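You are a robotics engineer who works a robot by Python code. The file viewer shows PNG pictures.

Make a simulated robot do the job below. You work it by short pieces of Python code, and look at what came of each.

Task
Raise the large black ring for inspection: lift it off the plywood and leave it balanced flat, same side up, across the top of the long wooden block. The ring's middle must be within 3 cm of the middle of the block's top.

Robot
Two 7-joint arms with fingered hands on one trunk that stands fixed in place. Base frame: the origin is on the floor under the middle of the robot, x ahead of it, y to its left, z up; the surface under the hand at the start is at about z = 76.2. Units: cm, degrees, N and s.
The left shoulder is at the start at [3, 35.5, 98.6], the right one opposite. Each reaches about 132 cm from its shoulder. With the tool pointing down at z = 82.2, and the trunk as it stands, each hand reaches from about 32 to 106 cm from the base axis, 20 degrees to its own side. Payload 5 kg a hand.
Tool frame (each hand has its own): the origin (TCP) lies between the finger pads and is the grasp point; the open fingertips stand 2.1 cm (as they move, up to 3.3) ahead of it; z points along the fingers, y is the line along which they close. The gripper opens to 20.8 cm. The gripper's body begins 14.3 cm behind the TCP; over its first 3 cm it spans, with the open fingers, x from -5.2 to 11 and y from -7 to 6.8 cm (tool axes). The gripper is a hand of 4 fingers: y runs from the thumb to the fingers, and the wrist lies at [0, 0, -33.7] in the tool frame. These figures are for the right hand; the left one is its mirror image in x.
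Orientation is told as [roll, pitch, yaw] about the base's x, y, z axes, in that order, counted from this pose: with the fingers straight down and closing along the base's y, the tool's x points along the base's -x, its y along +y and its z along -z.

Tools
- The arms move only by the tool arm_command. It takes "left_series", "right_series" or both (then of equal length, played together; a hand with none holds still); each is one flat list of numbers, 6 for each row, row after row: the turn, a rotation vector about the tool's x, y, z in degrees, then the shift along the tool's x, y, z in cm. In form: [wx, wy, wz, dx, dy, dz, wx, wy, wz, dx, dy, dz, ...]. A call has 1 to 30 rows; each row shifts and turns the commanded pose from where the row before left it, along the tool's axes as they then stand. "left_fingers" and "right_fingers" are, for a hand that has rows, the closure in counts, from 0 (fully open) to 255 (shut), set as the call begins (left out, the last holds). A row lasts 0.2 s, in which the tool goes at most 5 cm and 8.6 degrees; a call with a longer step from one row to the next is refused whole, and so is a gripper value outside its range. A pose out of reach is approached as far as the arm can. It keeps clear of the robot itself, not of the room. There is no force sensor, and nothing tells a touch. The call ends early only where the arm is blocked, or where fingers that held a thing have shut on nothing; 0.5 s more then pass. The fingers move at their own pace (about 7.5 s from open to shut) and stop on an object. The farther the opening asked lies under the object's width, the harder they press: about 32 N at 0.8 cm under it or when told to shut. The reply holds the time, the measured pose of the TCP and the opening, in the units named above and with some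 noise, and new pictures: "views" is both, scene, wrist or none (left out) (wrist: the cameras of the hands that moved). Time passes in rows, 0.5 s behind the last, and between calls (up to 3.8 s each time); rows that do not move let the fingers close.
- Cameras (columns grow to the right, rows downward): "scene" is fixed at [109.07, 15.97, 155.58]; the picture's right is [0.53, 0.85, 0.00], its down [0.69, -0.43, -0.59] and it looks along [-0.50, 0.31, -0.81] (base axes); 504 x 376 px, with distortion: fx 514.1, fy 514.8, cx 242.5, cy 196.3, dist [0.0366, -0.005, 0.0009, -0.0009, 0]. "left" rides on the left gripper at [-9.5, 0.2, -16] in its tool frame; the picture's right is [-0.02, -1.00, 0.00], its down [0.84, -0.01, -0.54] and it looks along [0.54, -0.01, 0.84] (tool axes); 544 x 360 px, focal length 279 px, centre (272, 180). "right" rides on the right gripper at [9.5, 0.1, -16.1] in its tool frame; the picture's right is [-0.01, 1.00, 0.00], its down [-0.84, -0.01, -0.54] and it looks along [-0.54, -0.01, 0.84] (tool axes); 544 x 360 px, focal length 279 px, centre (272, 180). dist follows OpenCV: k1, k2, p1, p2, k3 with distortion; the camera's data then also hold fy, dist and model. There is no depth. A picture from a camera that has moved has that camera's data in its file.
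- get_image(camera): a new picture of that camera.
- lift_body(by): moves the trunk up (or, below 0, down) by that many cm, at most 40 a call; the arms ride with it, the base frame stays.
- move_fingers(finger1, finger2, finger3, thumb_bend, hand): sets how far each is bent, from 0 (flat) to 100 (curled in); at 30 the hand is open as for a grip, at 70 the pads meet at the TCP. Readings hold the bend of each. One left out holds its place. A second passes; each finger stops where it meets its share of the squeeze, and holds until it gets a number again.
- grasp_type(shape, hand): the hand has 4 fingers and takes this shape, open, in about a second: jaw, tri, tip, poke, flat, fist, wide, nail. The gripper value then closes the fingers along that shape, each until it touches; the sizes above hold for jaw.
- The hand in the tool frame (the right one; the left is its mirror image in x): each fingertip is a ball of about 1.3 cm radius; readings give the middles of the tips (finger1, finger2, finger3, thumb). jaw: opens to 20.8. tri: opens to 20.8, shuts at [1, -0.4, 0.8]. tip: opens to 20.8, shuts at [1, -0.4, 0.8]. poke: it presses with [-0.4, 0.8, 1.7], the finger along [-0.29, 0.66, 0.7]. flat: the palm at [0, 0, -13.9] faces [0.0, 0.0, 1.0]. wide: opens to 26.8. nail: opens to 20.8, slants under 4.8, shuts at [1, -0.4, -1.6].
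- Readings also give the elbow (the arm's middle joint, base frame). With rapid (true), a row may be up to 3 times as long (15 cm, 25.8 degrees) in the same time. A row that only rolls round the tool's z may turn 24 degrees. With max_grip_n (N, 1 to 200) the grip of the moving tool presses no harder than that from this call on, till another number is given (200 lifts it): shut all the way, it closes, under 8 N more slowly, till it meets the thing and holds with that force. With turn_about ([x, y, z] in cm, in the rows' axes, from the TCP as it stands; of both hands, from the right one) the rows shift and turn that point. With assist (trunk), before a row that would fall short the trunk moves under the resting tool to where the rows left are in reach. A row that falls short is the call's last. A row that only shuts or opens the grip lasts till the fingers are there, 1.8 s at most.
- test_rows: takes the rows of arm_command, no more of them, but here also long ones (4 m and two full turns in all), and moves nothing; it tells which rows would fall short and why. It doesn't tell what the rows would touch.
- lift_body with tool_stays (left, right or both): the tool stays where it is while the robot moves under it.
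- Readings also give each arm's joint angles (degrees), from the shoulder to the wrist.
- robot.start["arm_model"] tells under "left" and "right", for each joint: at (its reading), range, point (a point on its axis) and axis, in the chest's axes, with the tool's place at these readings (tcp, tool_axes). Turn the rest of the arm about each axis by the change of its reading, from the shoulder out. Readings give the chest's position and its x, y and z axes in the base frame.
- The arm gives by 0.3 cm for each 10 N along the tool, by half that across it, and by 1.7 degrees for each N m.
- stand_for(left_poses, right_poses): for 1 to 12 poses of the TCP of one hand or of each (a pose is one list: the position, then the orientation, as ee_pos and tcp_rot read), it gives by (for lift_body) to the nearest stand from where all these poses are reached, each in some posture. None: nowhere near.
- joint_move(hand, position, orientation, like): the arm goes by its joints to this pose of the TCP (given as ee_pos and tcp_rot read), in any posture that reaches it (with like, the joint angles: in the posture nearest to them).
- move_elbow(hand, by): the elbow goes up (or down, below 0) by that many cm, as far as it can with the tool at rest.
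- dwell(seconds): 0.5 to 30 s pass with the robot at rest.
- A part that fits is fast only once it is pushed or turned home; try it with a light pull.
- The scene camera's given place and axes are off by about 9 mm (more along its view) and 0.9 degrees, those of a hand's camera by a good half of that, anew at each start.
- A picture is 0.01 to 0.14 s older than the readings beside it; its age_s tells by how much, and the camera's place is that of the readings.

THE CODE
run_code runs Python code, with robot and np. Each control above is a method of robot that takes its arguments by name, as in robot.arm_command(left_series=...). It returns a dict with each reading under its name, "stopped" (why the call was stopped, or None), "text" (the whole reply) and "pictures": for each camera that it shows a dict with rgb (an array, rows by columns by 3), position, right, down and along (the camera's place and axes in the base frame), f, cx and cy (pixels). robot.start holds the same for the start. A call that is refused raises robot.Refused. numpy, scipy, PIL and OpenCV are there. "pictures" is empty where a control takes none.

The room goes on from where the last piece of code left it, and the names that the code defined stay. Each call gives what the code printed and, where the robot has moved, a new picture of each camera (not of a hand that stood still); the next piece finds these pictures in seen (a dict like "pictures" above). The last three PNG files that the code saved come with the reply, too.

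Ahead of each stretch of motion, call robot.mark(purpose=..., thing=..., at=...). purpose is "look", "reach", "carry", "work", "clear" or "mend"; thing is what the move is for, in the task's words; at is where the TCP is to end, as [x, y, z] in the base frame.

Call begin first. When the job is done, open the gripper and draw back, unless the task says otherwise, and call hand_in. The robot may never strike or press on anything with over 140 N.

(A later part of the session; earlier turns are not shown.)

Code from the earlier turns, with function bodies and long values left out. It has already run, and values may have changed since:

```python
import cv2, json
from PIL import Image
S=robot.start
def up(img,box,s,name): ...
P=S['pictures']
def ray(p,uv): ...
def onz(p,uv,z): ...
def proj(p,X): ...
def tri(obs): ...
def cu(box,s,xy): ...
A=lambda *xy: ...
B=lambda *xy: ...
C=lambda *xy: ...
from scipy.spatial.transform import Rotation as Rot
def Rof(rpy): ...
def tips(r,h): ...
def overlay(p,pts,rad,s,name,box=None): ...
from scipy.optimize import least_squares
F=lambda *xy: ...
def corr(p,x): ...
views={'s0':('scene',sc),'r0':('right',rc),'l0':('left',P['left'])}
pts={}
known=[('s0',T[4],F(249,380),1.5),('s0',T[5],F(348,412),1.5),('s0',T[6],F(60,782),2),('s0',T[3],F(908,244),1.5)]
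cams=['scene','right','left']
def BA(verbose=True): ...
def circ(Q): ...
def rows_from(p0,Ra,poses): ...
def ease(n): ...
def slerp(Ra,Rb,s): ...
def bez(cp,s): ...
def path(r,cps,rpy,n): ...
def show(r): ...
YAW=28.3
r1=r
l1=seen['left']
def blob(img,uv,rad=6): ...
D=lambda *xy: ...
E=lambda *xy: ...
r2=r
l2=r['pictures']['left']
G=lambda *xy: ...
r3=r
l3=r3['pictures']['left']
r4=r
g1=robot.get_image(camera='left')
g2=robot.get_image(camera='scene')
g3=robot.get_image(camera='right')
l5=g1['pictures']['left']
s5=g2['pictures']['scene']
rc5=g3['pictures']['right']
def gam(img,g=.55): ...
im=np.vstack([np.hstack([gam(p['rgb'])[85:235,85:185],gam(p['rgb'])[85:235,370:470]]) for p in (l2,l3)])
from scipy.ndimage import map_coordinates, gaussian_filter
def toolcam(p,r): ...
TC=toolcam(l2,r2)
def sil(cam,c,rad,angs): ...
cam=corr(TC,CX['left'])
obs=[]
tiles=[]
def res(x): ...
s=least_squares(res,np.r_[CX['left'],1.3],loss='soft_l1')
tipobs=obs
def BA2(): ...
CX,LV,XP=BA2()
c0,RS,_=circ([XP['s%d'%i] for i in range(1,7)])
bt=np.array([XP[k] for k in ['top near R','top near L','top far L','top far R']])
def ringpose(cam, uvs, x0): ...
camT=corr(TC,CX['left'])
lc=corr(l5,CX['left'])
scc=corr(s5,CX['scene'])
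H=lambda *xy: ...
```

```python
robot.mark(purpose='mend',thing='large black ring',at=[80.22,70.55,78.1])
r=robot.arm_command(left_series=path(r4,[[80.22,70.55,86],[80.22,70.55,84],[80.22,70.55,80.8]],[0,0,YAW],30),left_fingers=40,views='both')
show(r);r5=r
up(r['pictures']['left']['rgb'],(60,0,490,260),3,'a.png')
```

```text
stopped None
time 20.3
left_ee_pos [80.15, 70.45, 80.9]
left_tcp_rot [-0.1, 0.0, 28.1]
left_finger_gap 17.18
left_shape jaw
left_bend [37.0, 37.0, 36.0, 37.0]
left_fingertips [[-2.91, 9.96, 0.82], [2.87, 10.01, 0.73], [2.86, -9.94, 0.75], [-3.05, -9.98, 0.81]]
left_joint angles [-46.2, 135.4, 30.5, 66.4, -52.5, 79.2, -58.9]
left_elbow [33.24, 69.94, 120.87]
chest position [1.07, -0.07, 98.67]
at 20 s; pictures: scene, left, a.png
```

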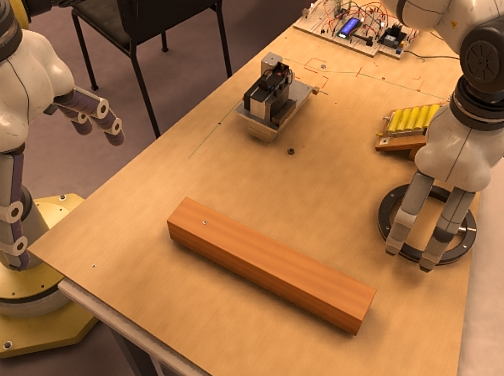

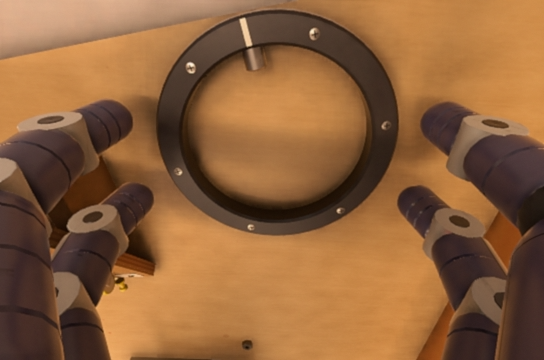

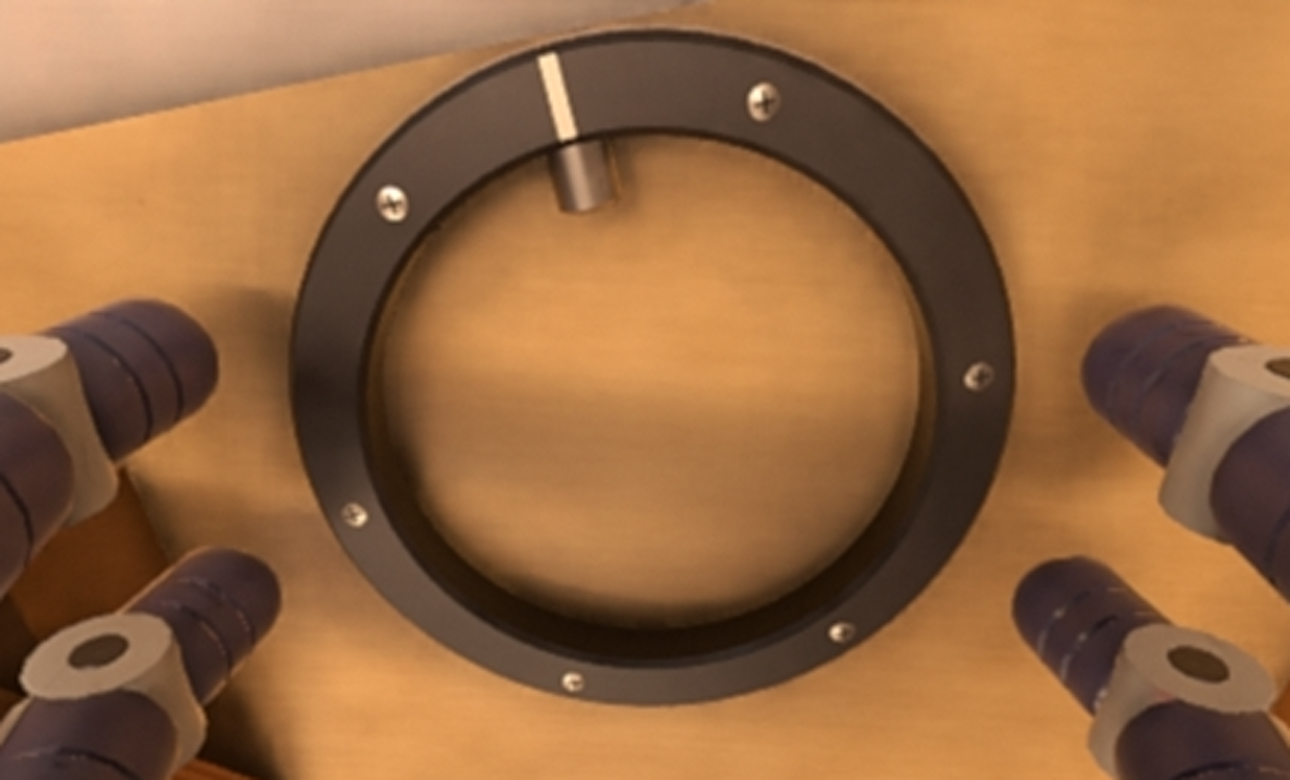

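```python
l6=r5['pictures']['left']
uv6=[G(841,632),G(573,682),G(354,515),G(392,203),G(763,101),G(979,376)]
x6,c=ringpose(camT,dict(enumerate(uv6)),[0,0,3]);print(x6,c)
def rpts(x):
    R=Rot.from_euler('zyx',[x[5],x[4],x[3]],degrees=True).as_matrix()
    return np.array([x[:3]+R@[RS*np.cos(i*np.pi/3),RS*np.sin(i*np.pi/3),0] for i in range(6)])
def patch(img,uv,h,s=4):
    t=np.arange(-h*s,h*s+1)/s;X,Y=np.meshgrid(uv[0]+t,uv[1]+t)
    return map_coordinates(img[...,2].astype(np.float32),[Y,X],order=1,mode='nearest').astype(np.float32)
def track(p,x0,name='a.png'):
    out=[];sc_=[]
    for a,b in zip(uv6,proj(camT,rpts(np.array(x0)))):
        m=cv2.matchTemplate(patch(p['rgb'],b,18),patch(l6['rgb'],a,8),cv2.TM_CCOEFF_NORMED)
        _,v,_,l=cv2.minMaxLoc(m);out.append(b+np.array(l)/4-10);sc_.append(round(v,2))
    x,c=ringpose(camT,dict(enumerate(out)),x0[:3]);print('ring in tool',x,c,sc_)
    vis=cv2.resize(p['rgb'][0:280,60:490],None,fx=3,fy=3,interpolation=cv2.INTER_CUBIC)
    for u in out:cv2.circle(vis,(int((u[0]-59.5)*3),int((u[1]+.5)*3)),2,(0,255,0),-1)
    Image.fromarray(vis).save(name);return x
d=np.array([x6[0],x6[1],x6[2]-0.22]);print(d)
assert abs(d[0])<.5 and abs(d[1])<.5 and 2.4<d[2]<3.1
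robot.mark(purpose='mend',thing='large black ring',at=[80.2,70.45,78.1])
rows=[]
for f in (.3,.35,.2,.1,.05):rows+=[0,0,0]+[float(v) for v in d*f]
r=robot.arm_command(left_series=rows,views='both');show(r);r6=r
xa=track(r['pictures']['left'],[0,0,.3,0,0,x6[5]])
up(r['pictures']['scene']['rgb'],(344,150,504,310),6,'b.png')
```

```text
[ -0.07  -0.11   2.99  -0.01   0.2  -44.25] 0.27
[-0.07 -0.11  2.77]
stopped None
time 21.8
left_ee_pos [80.25, 70.24, 78.32]
left_tcp_rot [-0.1, 0.0, 28.2]
left_finger_gap 17.35
left_shape jaw
left_bend [36.0, 36.0, 36.0, 37.0]
left_fingertips [[-2.91, 9.96, 0.82], [2.87, 10.01, 0.73], [2.86, -9.94, 0.75], [-3.05, -9.98, 0.81]]
left_joint angles [-47.6, 135.3, 30.1, 67.1, -52.7, 77.2, -58.6]
left_elbow [33.92, 69.67, 120.45]
chest position [1.06, -0.09, 98.67]
ring in tool [  0.02   0.04   0.55   0.3    0.32 -44.29] 0.72 [0.99, 0.97, 0.96, 0.95, 0.96, 0.97]
at 22 s; pictures: scene, left, a.png, b.png
```

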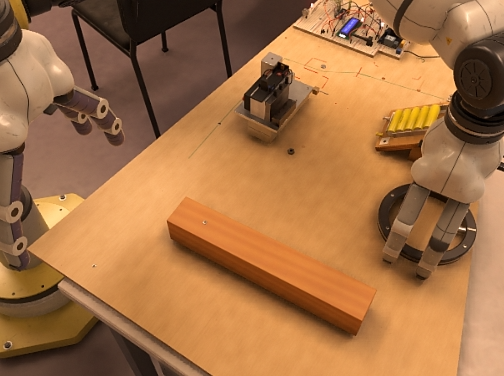

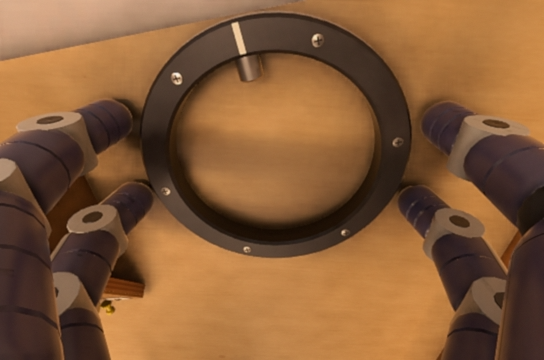

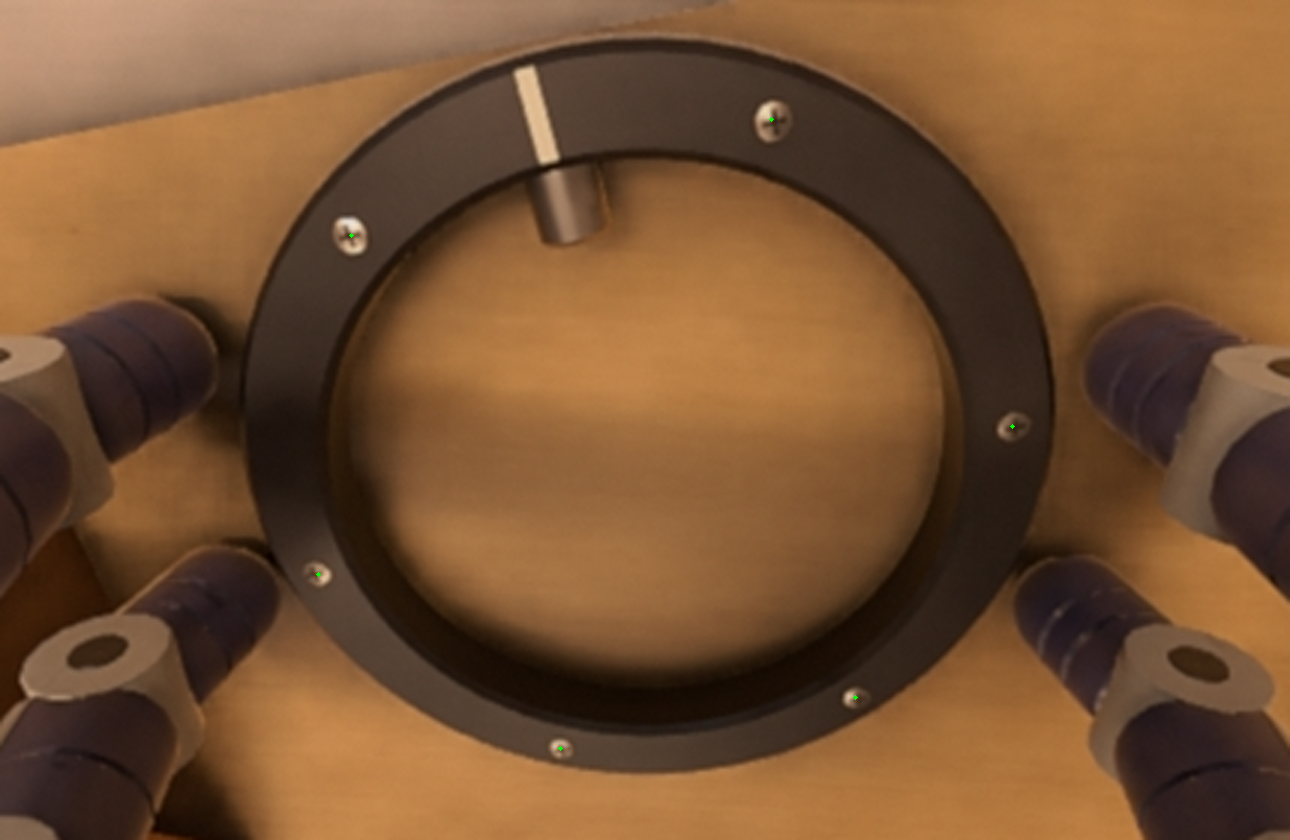

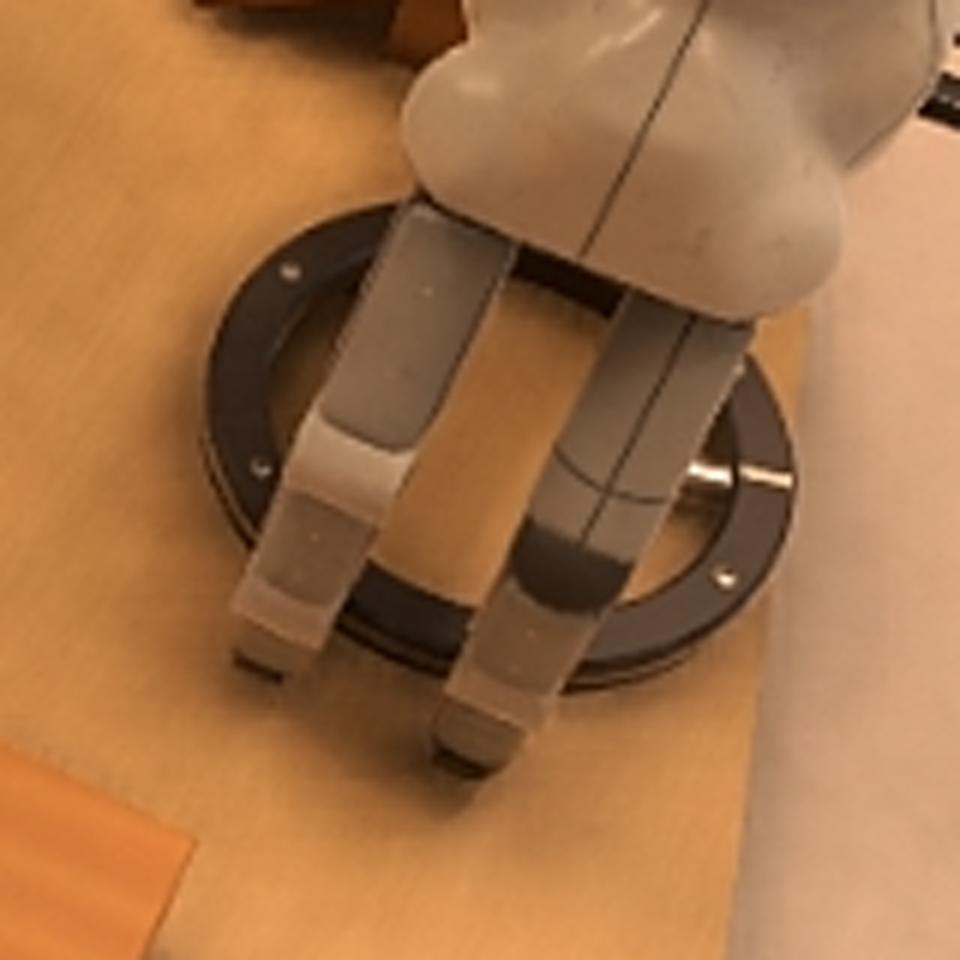

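```python
l7=robot.get_image(camera='left')['pictures']['left']
xa=track(l7,xa);print(l7['position'],r6['pictures']['left']['position'],l6['position'],l3['position'],l2['position'])
def shift(pa,pb,uv):
    m=cv2.matchTemplate(patch(pb['rgb'],uv,20,8),patch(pa['rgb'],uv,15,8),cv2.TM_CCOEFF_NORMED);return np.array(cv2.minMaxLoc(m)[3])/8-5
for uv in [(50,121),(93,217),(459,221),(494,124)]:print(shift(l6,l7,uv),shift(l2,l7,uv))
```

```text
ring in tool [  0.02   0.04   0.55   0.25   0.31 -44.28] 0.56 [0.99, 0.97, 0.96, 0.95, 0.96, 0.97]
[88.48 74.96 94.35] [88.48 74.96 94.35] [88.22 75.12 96.72] [87.9  71.35 94.44] [87.78 71.39 94.7 ]
[-0.75  0.12] [-0.75  0.12]
[-0.38  0.12] [-0.38  0.38]
[0.12 0.  ] [0.75 0.25]
[0.75 0.  ] [ 0.75 -0.5 ]
at 22 s; pictures: a.png
```

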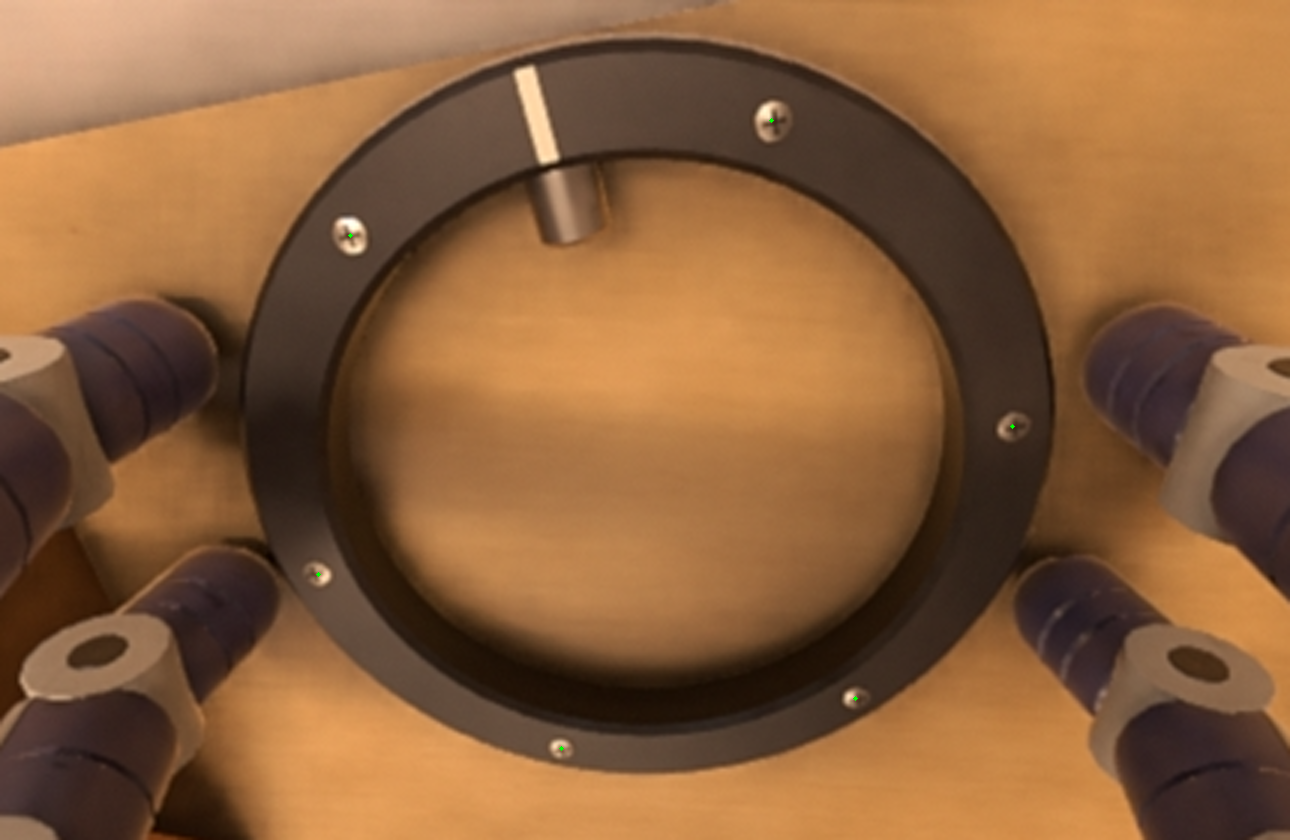

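```python
robot.mark(purpose='mend',thing='large black ring',at=[80.25,70.25,78.35])
r=robot.arm_command(left_series=[0,0,0,0,0,-0.2]+[0]*6*5,left_fingers=82,max_grip_n=14,views='wrist');show(r);r7=r
xa=track(r['pictures']['left'],xa)
for uv in [(50,121),(93,217),(459,221),(494,124)]:pass
```

```text
stopped None
time 23.0
left_ee_pos [80.24, 70.42, 78.46]
left_tcp_rot [0.2, 0.0, 28.2]
left_finger_gap 15.47
left_shape jaw
left_bend [41.0, 41.0, 40.0, 40.0]
left_fingertips [[-2.9, 8.96, 0.75], [2.8, 8.77, 0.91], [2.93, -9.07, 0.81], [-2.96, -9.2, 0.87]]
left_joint angles [-47.5, 135.4, 30.1, 67.0, -52.7, 77.4, -58.5]
left_elbow [34.13, 70.29, 120.42]
chest position [1.06, -0.09, 98.67]
ring in tool [  0.02  -0.14   0.63   0.42   0.36 -44.17] 0.88 [0.99, 0.97, 0.95, 0.94, 0.96, 0.97]
at 23 s; pictures: scene, left, a.png
```

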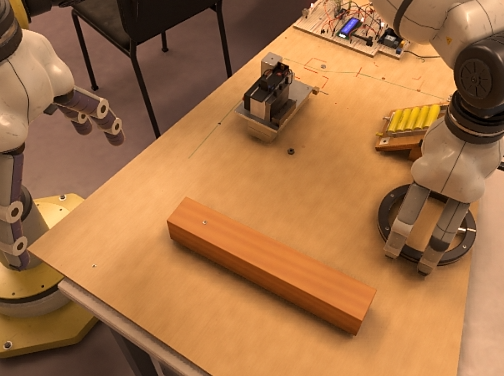

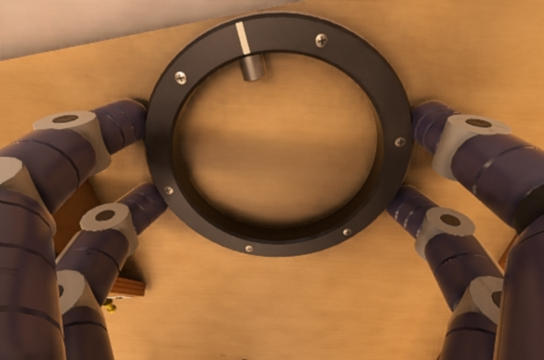

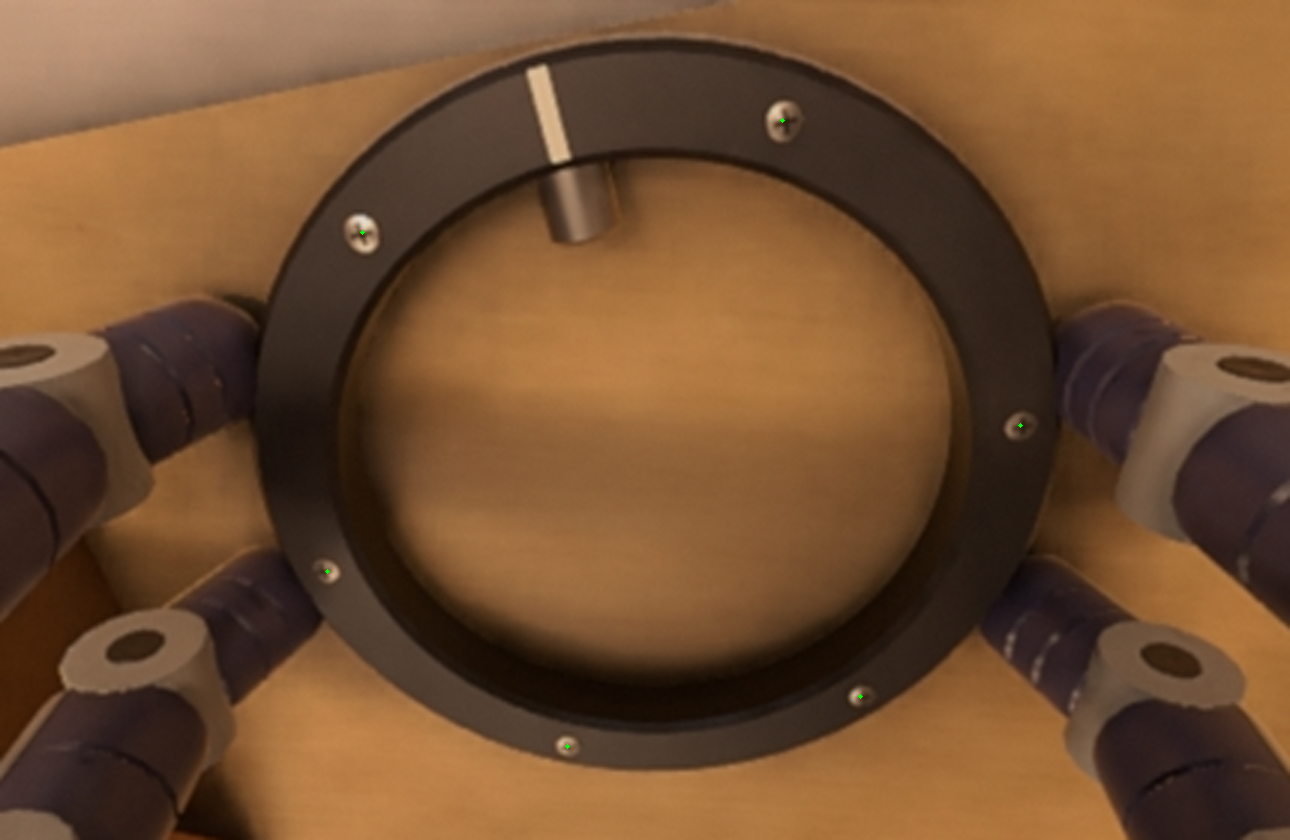

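```python
r=robot.dwell(seconds=1.0);show(r);r8=r
l8=robot.get_image(camera='left')['pictures']['left']
xa=track(l8,xa)
JU=[(68,118),(105,215),(450,220),(478,123)]
for uv in JU:print(shift(r7['pictures']['left'],l8,uv),shift(l3,l8,uv))
```

```text
stopped None
time 24.0
left_ee_pos [80.24, 70.41, 78.46]
left_tcp_rot [0.2, 0.0, 28.2]
left_finger_gap 15.48
left_shape jaw
left_bend [41.0, 41.0, 40.0, 40.0]
left_fingertips [[-2.9, 8.96, 0.75], [2.8, 8.77, 0.91], [2.93, -9.07, 0.81], [-2.96, -9.2, 0.87]]
left_joint angles [-47.5, 135.4, 30.1, 67.0, -52.7, 77.4, -58.5]
left_elbow [34.13, 70.29, 120.42]
chest position [1.06, -0.09, 98.67]
ring in tool [  0.03  -0.14   0.64   0.32   0.29 -44.15] 0.87 [0.99, 0.97, 0.95, 0.94, 0.96, 0.97]
[0. 0.] [0.25 0.12]
[0. 0.] [0.75 0.38]
[0. 0.] [0.75 0.25]
[-0.25  0.  ] [ 0.38 -0.62]
at 24 s; pictures: scene, a.png
```

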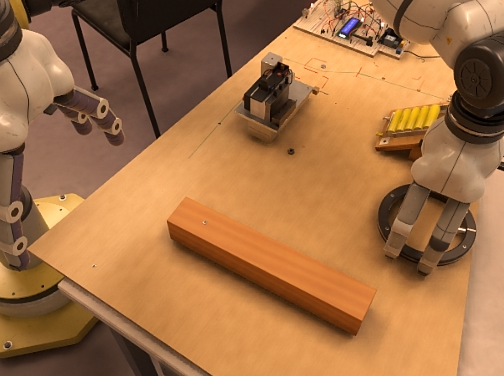

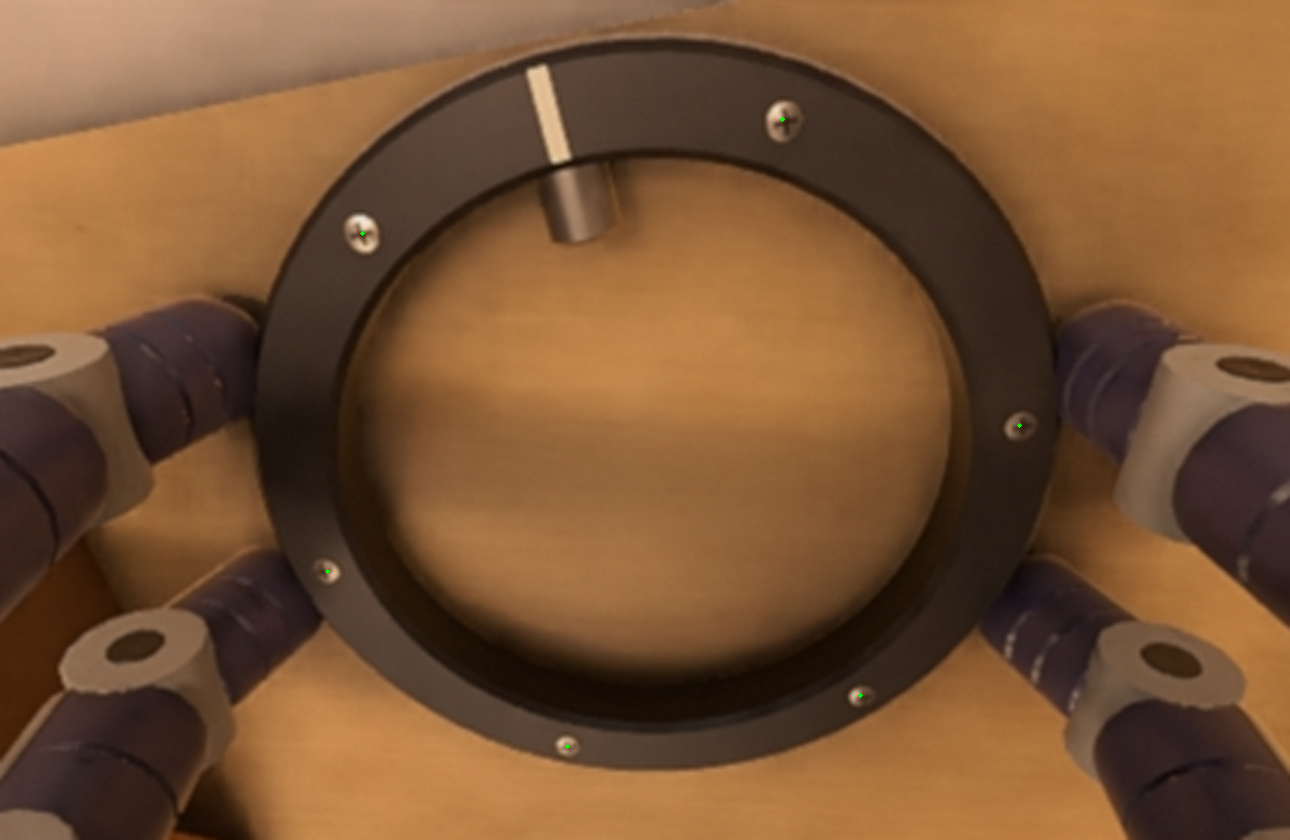

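```python
robot.mark(purpose='carry',thing='large black ring',at=[73.0,40.7,84.25])
rows=[]
for dz in (.1,.2,.25,.25,.2):rows+=[0,0,0,0,0,-dz]
r=robot.arm_command(left_series=rows,views='wrist');show(r);r9=r
xa=track(r['pictures']['left'],xa)
for uv in JU:print(shift(l8,r['pictures']['left'],uv))
```

```text
stopped None
time 25.4
left_ee_pos [80.2, 70.46, 79.13]
left_tcp_rot [-0.2, 0.1, 28.1]
left_finger_gap 15.48
left_shape jaw
left_bend [41.0, 41.0, 40.0, 40.0]
left_fingertips [[-2.95, 8.88, 0.9], [2.8, 8.77, 0.91], [2.93, -9.07, 0.81], [-2.96, -9.2, 0.87]]
left_joint angles [-47.1, 135.4, 30.2, 66.6, -52.4, 77.9, -58.9]
left_elbow [33.89, 69.87, 120.6]
chest position [1.07, -0.08, 98.67]
ring in tool [  0.03  -0.18   0.66   0.37   0.39 -44.1 ] 0.74 [0.99, 0.97, 0.94, 0.94, 0.96, 0.97]
[ 1.   -0.12]
[ 0.88 -0.25]
[0.25 0.  ]
[0.62 0.  ]
at 25 s; pictures: scene, left, a.png
```

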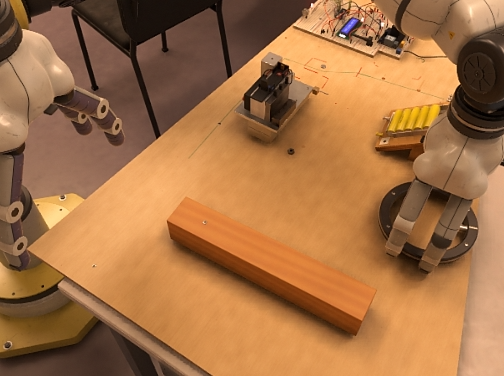

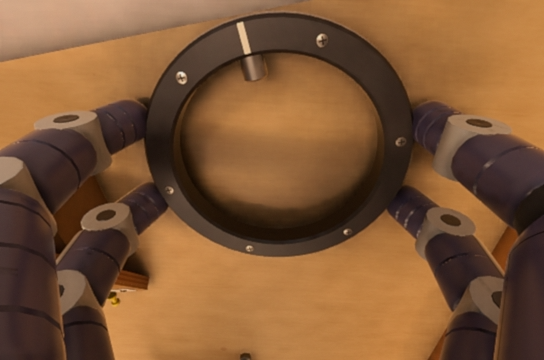

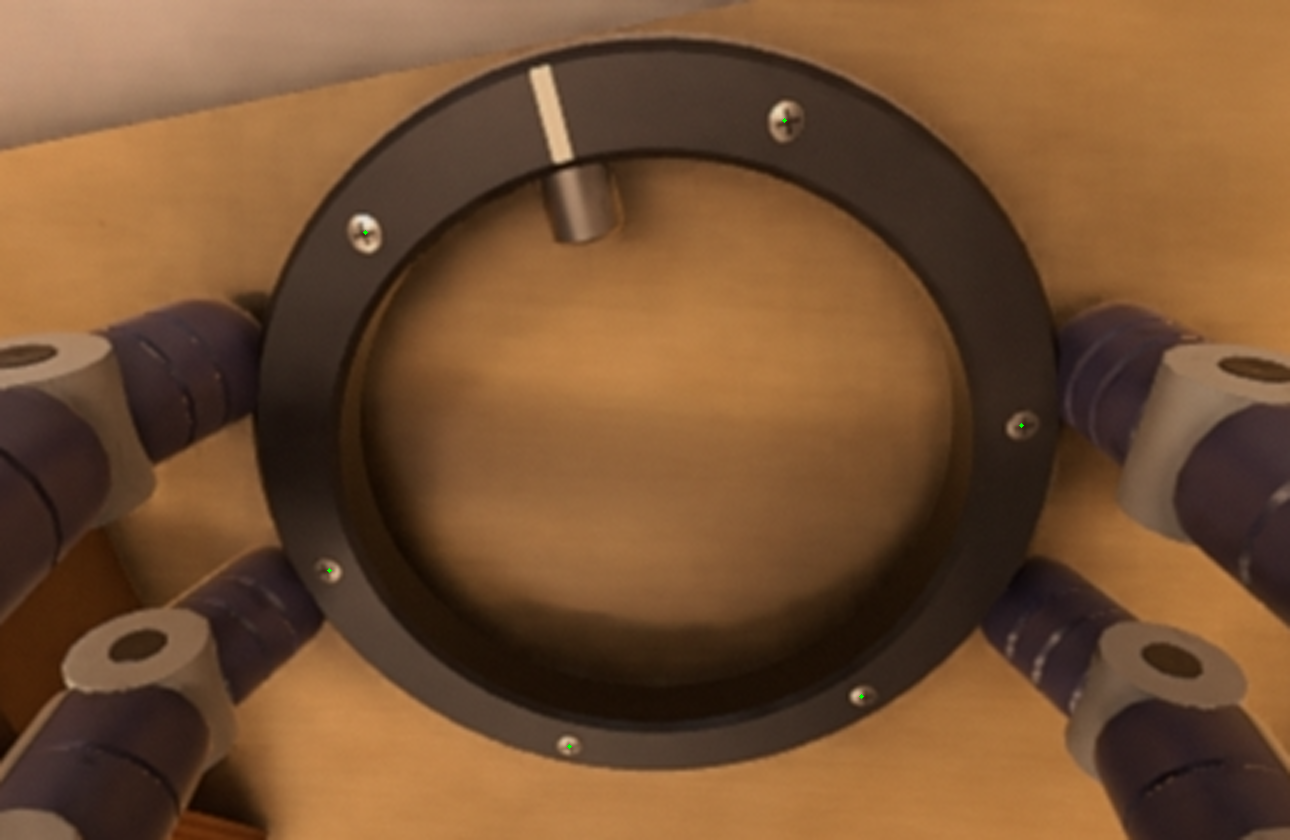

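```python
r=robot.arm_command(left_series=path(r,[[80.2,70.4,80.8],[79.7,68.5,82.2]],[0,0,28.2],8),views='wrist');show(r);r10=r
xa=track(r['pictures']['left'],xa)
for uv in JU:print(shift(l8,r['pictures']['left'],uv))
```

```text
stopped None
time 27.4
left_ee_pos [79.84, 68.52, 82.41]
left_tcp_rot [0.2, 0.0, 28.5]
left_finger_gap 15.43
left_shape jaw
left_bend [41.0, 41.0, 40.0, 41.0]
left_fingertips [[-2.95, 8.88, 0.9], [2.8, 8.77, 0.91], [2.93, -9.07, 0.81], [-2.89, -9.16, 0.85]]
left_joint angles [-44.9, 136.0, 31.2, 68.1, -52.9, 80.0, -56.4]
left_elbow [33.2, 69.62, 122.02]
chest position [1.08, -0.07, 98.67]
ring in tool [  0.03  -0.18   0.65   0.26   0.31 -44.05] 0.76 [0.98, 0.98, 0.95, 0.94, 0.96, 0.98]
[0.75 0.  ]
[ 0.75 -0.12]
[0. 0.]
[0.25 0.5 ]
at 27 s; pictures: scene, left, a.png
```

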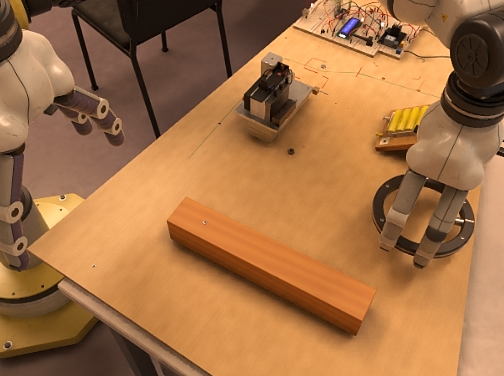

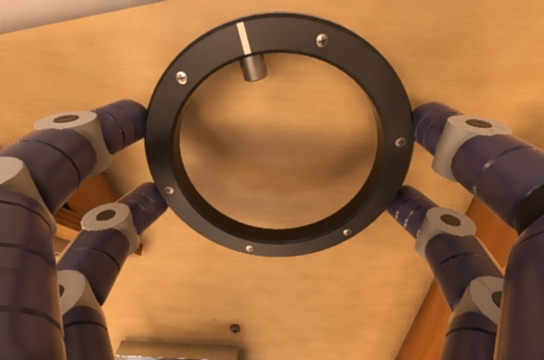

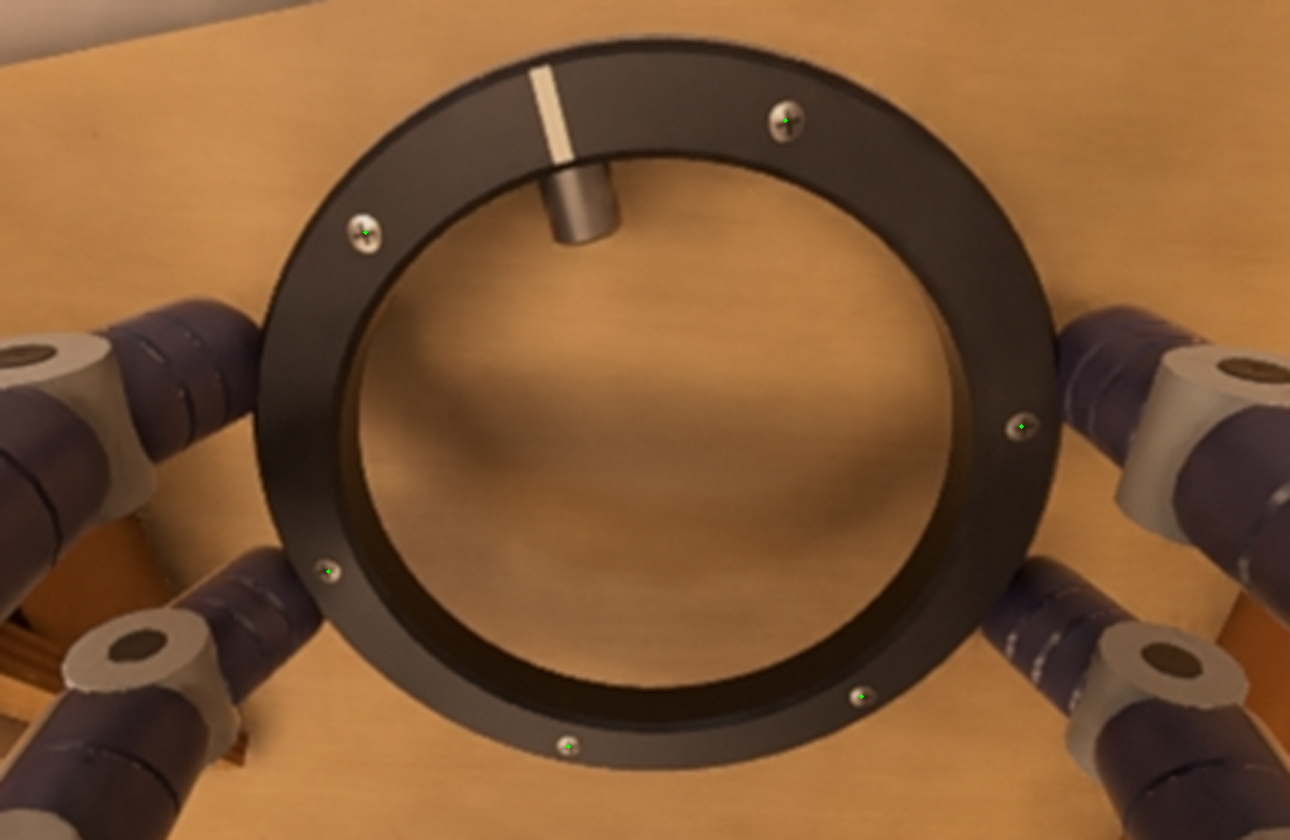

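```python
cps=[[79.8,68.3,88.5],[79,65.5,87.5],[74,45,86.5],[72.92,40.84,86.6],[72.92,40.84,85.4]]
Q=np.array([bez([r['left_ee_pos']]+cps,s) for s in ease(24)])
dl=(Q[:,:2]-[73,40.7])@[-.474,.88]
print(np.c_[dl,Q[:,2]].T, np.linalg.norm(np.diff(Q,axis=0),axis=1).max())
assert Q[(dl<16)&(dl>3),2].min()>86
robot.mark(purpose='carry',thing='large black ring',at=[72.92,40.84,84.2])
r=robot.arm_command(left_series=path(r,cps,[0,0,28.2],24),views='both');show(r);r11=r
xa=track(r['pictures']['left'],xa)
up(r['pictures']['left']['rgb'],(120,0,440,360),4,'b.png')
```

```text
[[21.23 21.21 21.16 21.03 20.77 20.3  19.55 18.46 17.01 15.22 13.17 10.95
   8.72  6.61  4.74  3.2   2.02  1.19  0.66  0.37  0.23  0.17  0.16  0.16]
 [82.56 82.98 83.59 84.3  85.03 85.69 86.24 86.64 86.9  87.02 87.04 86.98
  86.87 86.73 86.57 86.42 86.26 86.1  85.94 85.78 85.64 85.51 85.43 85.4 ]] 3.0222253116968703
stopped None
time 32.4
left_ee_pos [72.96, 40.71, 85.4]
left_tcp_rot [0.2, 0.0, 28.1]
left_finger_gap 15.43
left_shape jaw
left_bend [41.0, 41.0, 40.0, 41.0]
left_fingertips [[-2.95, 8.88, 0.9], [2.8, 8.77, 0.91], [2.93, -9.07, 0.81], [-3.04, -9.21, 0.89]]
left_joint angles [-42.3, 140.5, 45.8, 92.7, -56.5, 79.2, -25.5]
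left_elbow [33.75, 65.85, 125.92]
chest position [1.07, -0.08, 98.7]
ring in tool [  0.01  -0.17   0.63   0.29   0.29 -44.17] 0.74 [0.97, 0.94, 0.91, 0.91, 0.95, 0.97]
at 32 s; pictures: scene, left, a.png, b.png
```

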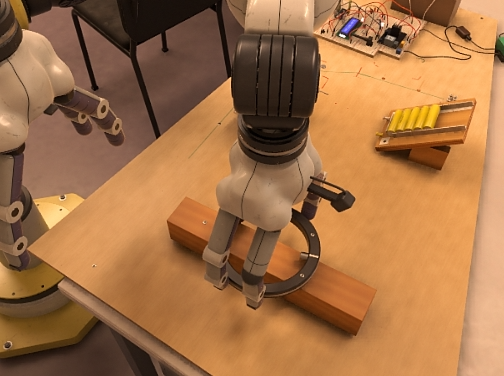

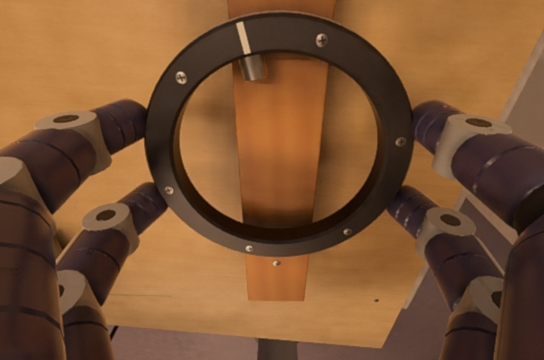

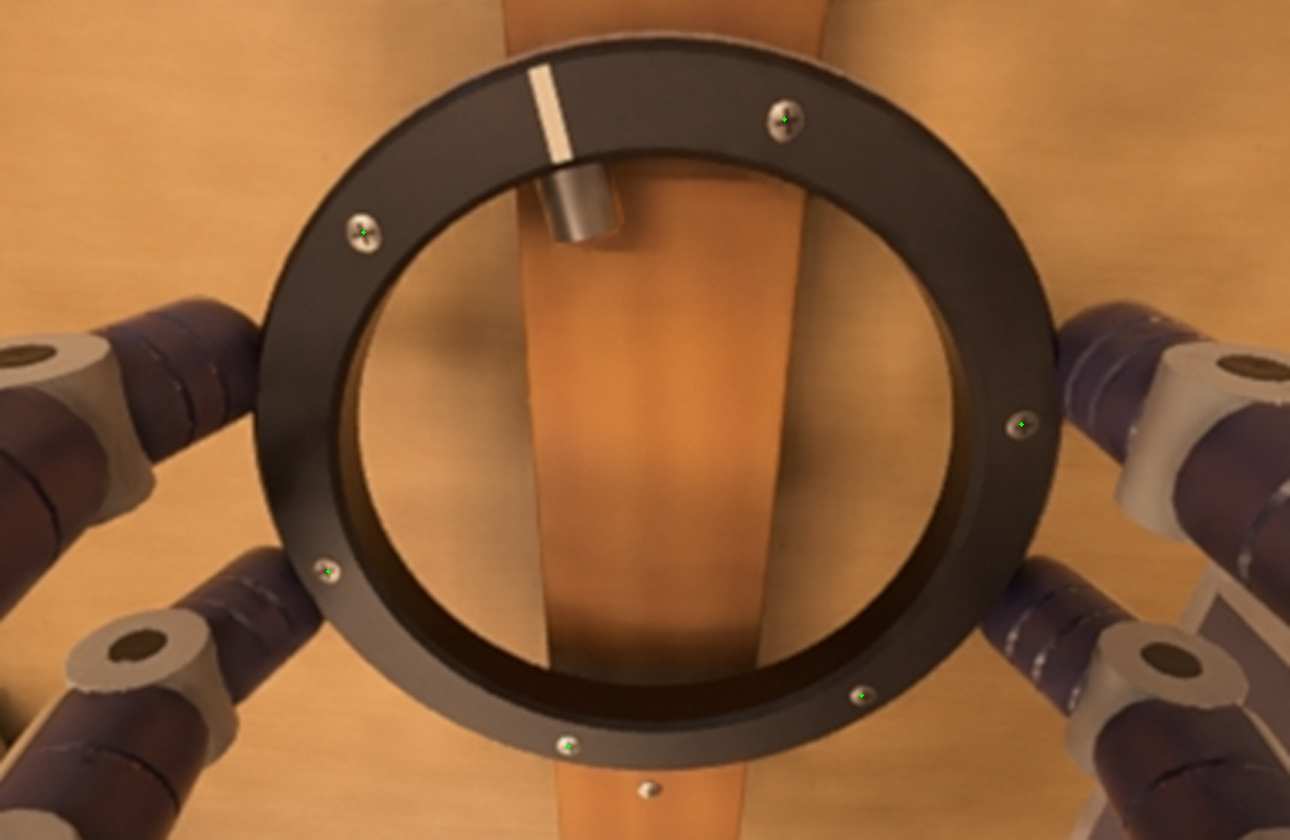

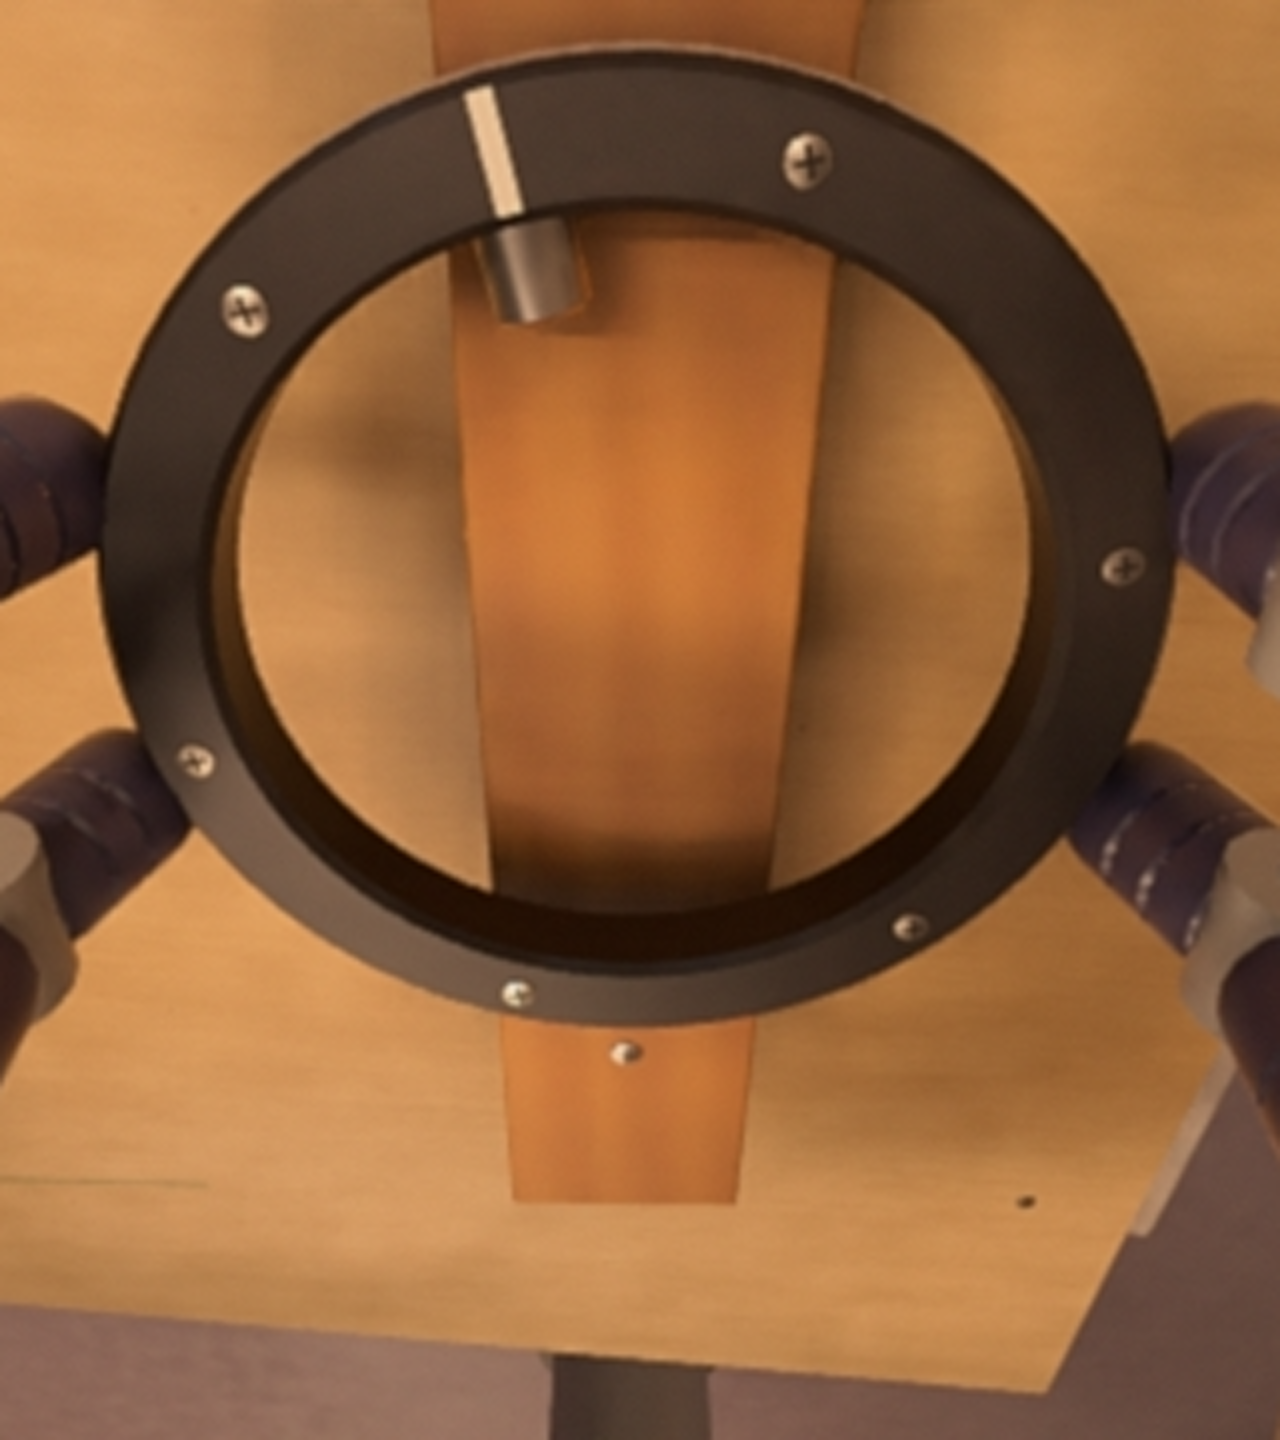

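```python
J=lambda *xy:cu((120,0),4,xy)
for z in (3.3,3.55,3.8):
    print(z,[onz(camT,J(*a),z)[:2] for a in [(431,10),(865,10),(450,280),(834,280),(490,860),(771,860),(514,1201),(737,1203),(625,1053)]])
print(np.linalg.norm(bt-np.roll(bt,1,0),axis=1), 'ring bottom in tool',xa[2]+1.78)
```

```text
3.3 [array([-8.88,  2.71]), array([-8.92, -3.28]), array([-5.35,  2.7 ]), array([-5.39, -3.25]), array([6.18, 2.67]), array([ 6.11, -3.22]), array([17.79,  2.63]), array([17.78, -3.29]), array([12.03, -0.24])]
3.55 [array([-8.88,  2.75]), array([-8.92, -3.32]), array([-5.31,  2.73]), array([-5.35, -3.29]), array([6.38, 2.71]), array([ 6.31, -3.27]), array([18.15,  2.67]), array([18.15, -3.34]), array([12.32, -0.25])]
3.8 [array([-8.88,  2.78]), array([-8.92, -3.37]), array([-5.26,  2.77]), array([-5.3 , -3.34]), array([6.59, 2.74]), array([ 6.52, -3.32]), array([18.52,  2.7 ]), array([18.51, -3.38]), array([12.6 , -0.25])]
[35.82  5.85 35.88  5.76] ring bottom in tool 2.4144250032856274
at 32 s; pictures: none, as the robot has not moved
```

```python
robot.mark(purpose='carry',thing='large black ring',at=[72.98,40.66,84.2])
rows=[]
for dz in (.3,.35,.3,.2,.1):rows+=[0,0,0,0,-0.06*dz,dz]
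r=robot.arm_command(left_series=rows,views='both');show(r);r12=r
xa=track(r['pictures']['left'],xa)
print(r['pictures']['left']['position'],r11['pictures']['left']['position'])
up(r['pictures']['left']['rgb'],(120,0,440,360),4,'b.png')
up(robot.get_image(camera='right')['pictures']['right']['rgb'],(270,190,430,350),6,'c.png')
```

```text
stopped None
time 33.5
left_ee_pos [72.79, 40.74, 84.46]
left_tcp_rot [0.1, 0.0, 28.1]
left_finger_gap 15.42
left_shape jaw
left_bend [41.0, 41.0, 40.0, 41.0]
left_fingertips [[-2.95, 8.88, 0.9], [2.8, 8.77, 0.91], [2.93, -9.07, 0.81], [-3.04, -9.21, 0.89]]
left_joint angles [-42.7, 140.4, 45.5, 93.1, -56.9, 78.3, -25.3]
left_elbow [34.0, 66.2, 126.26]
chest position [1.05, -0.09, 98.72]
ring in tool [  0.01  -0.16   0.61   0.35   0.29 315.82] 0.99 [0.97, 0.93, 0.92, 0.9, 0.95, 0.97]
[ 81.17  45.51 100.3 ] [ 81.2   45.49 101.13]
at 34 s; pictures: scene, left, a.png, b.png, c.png
```

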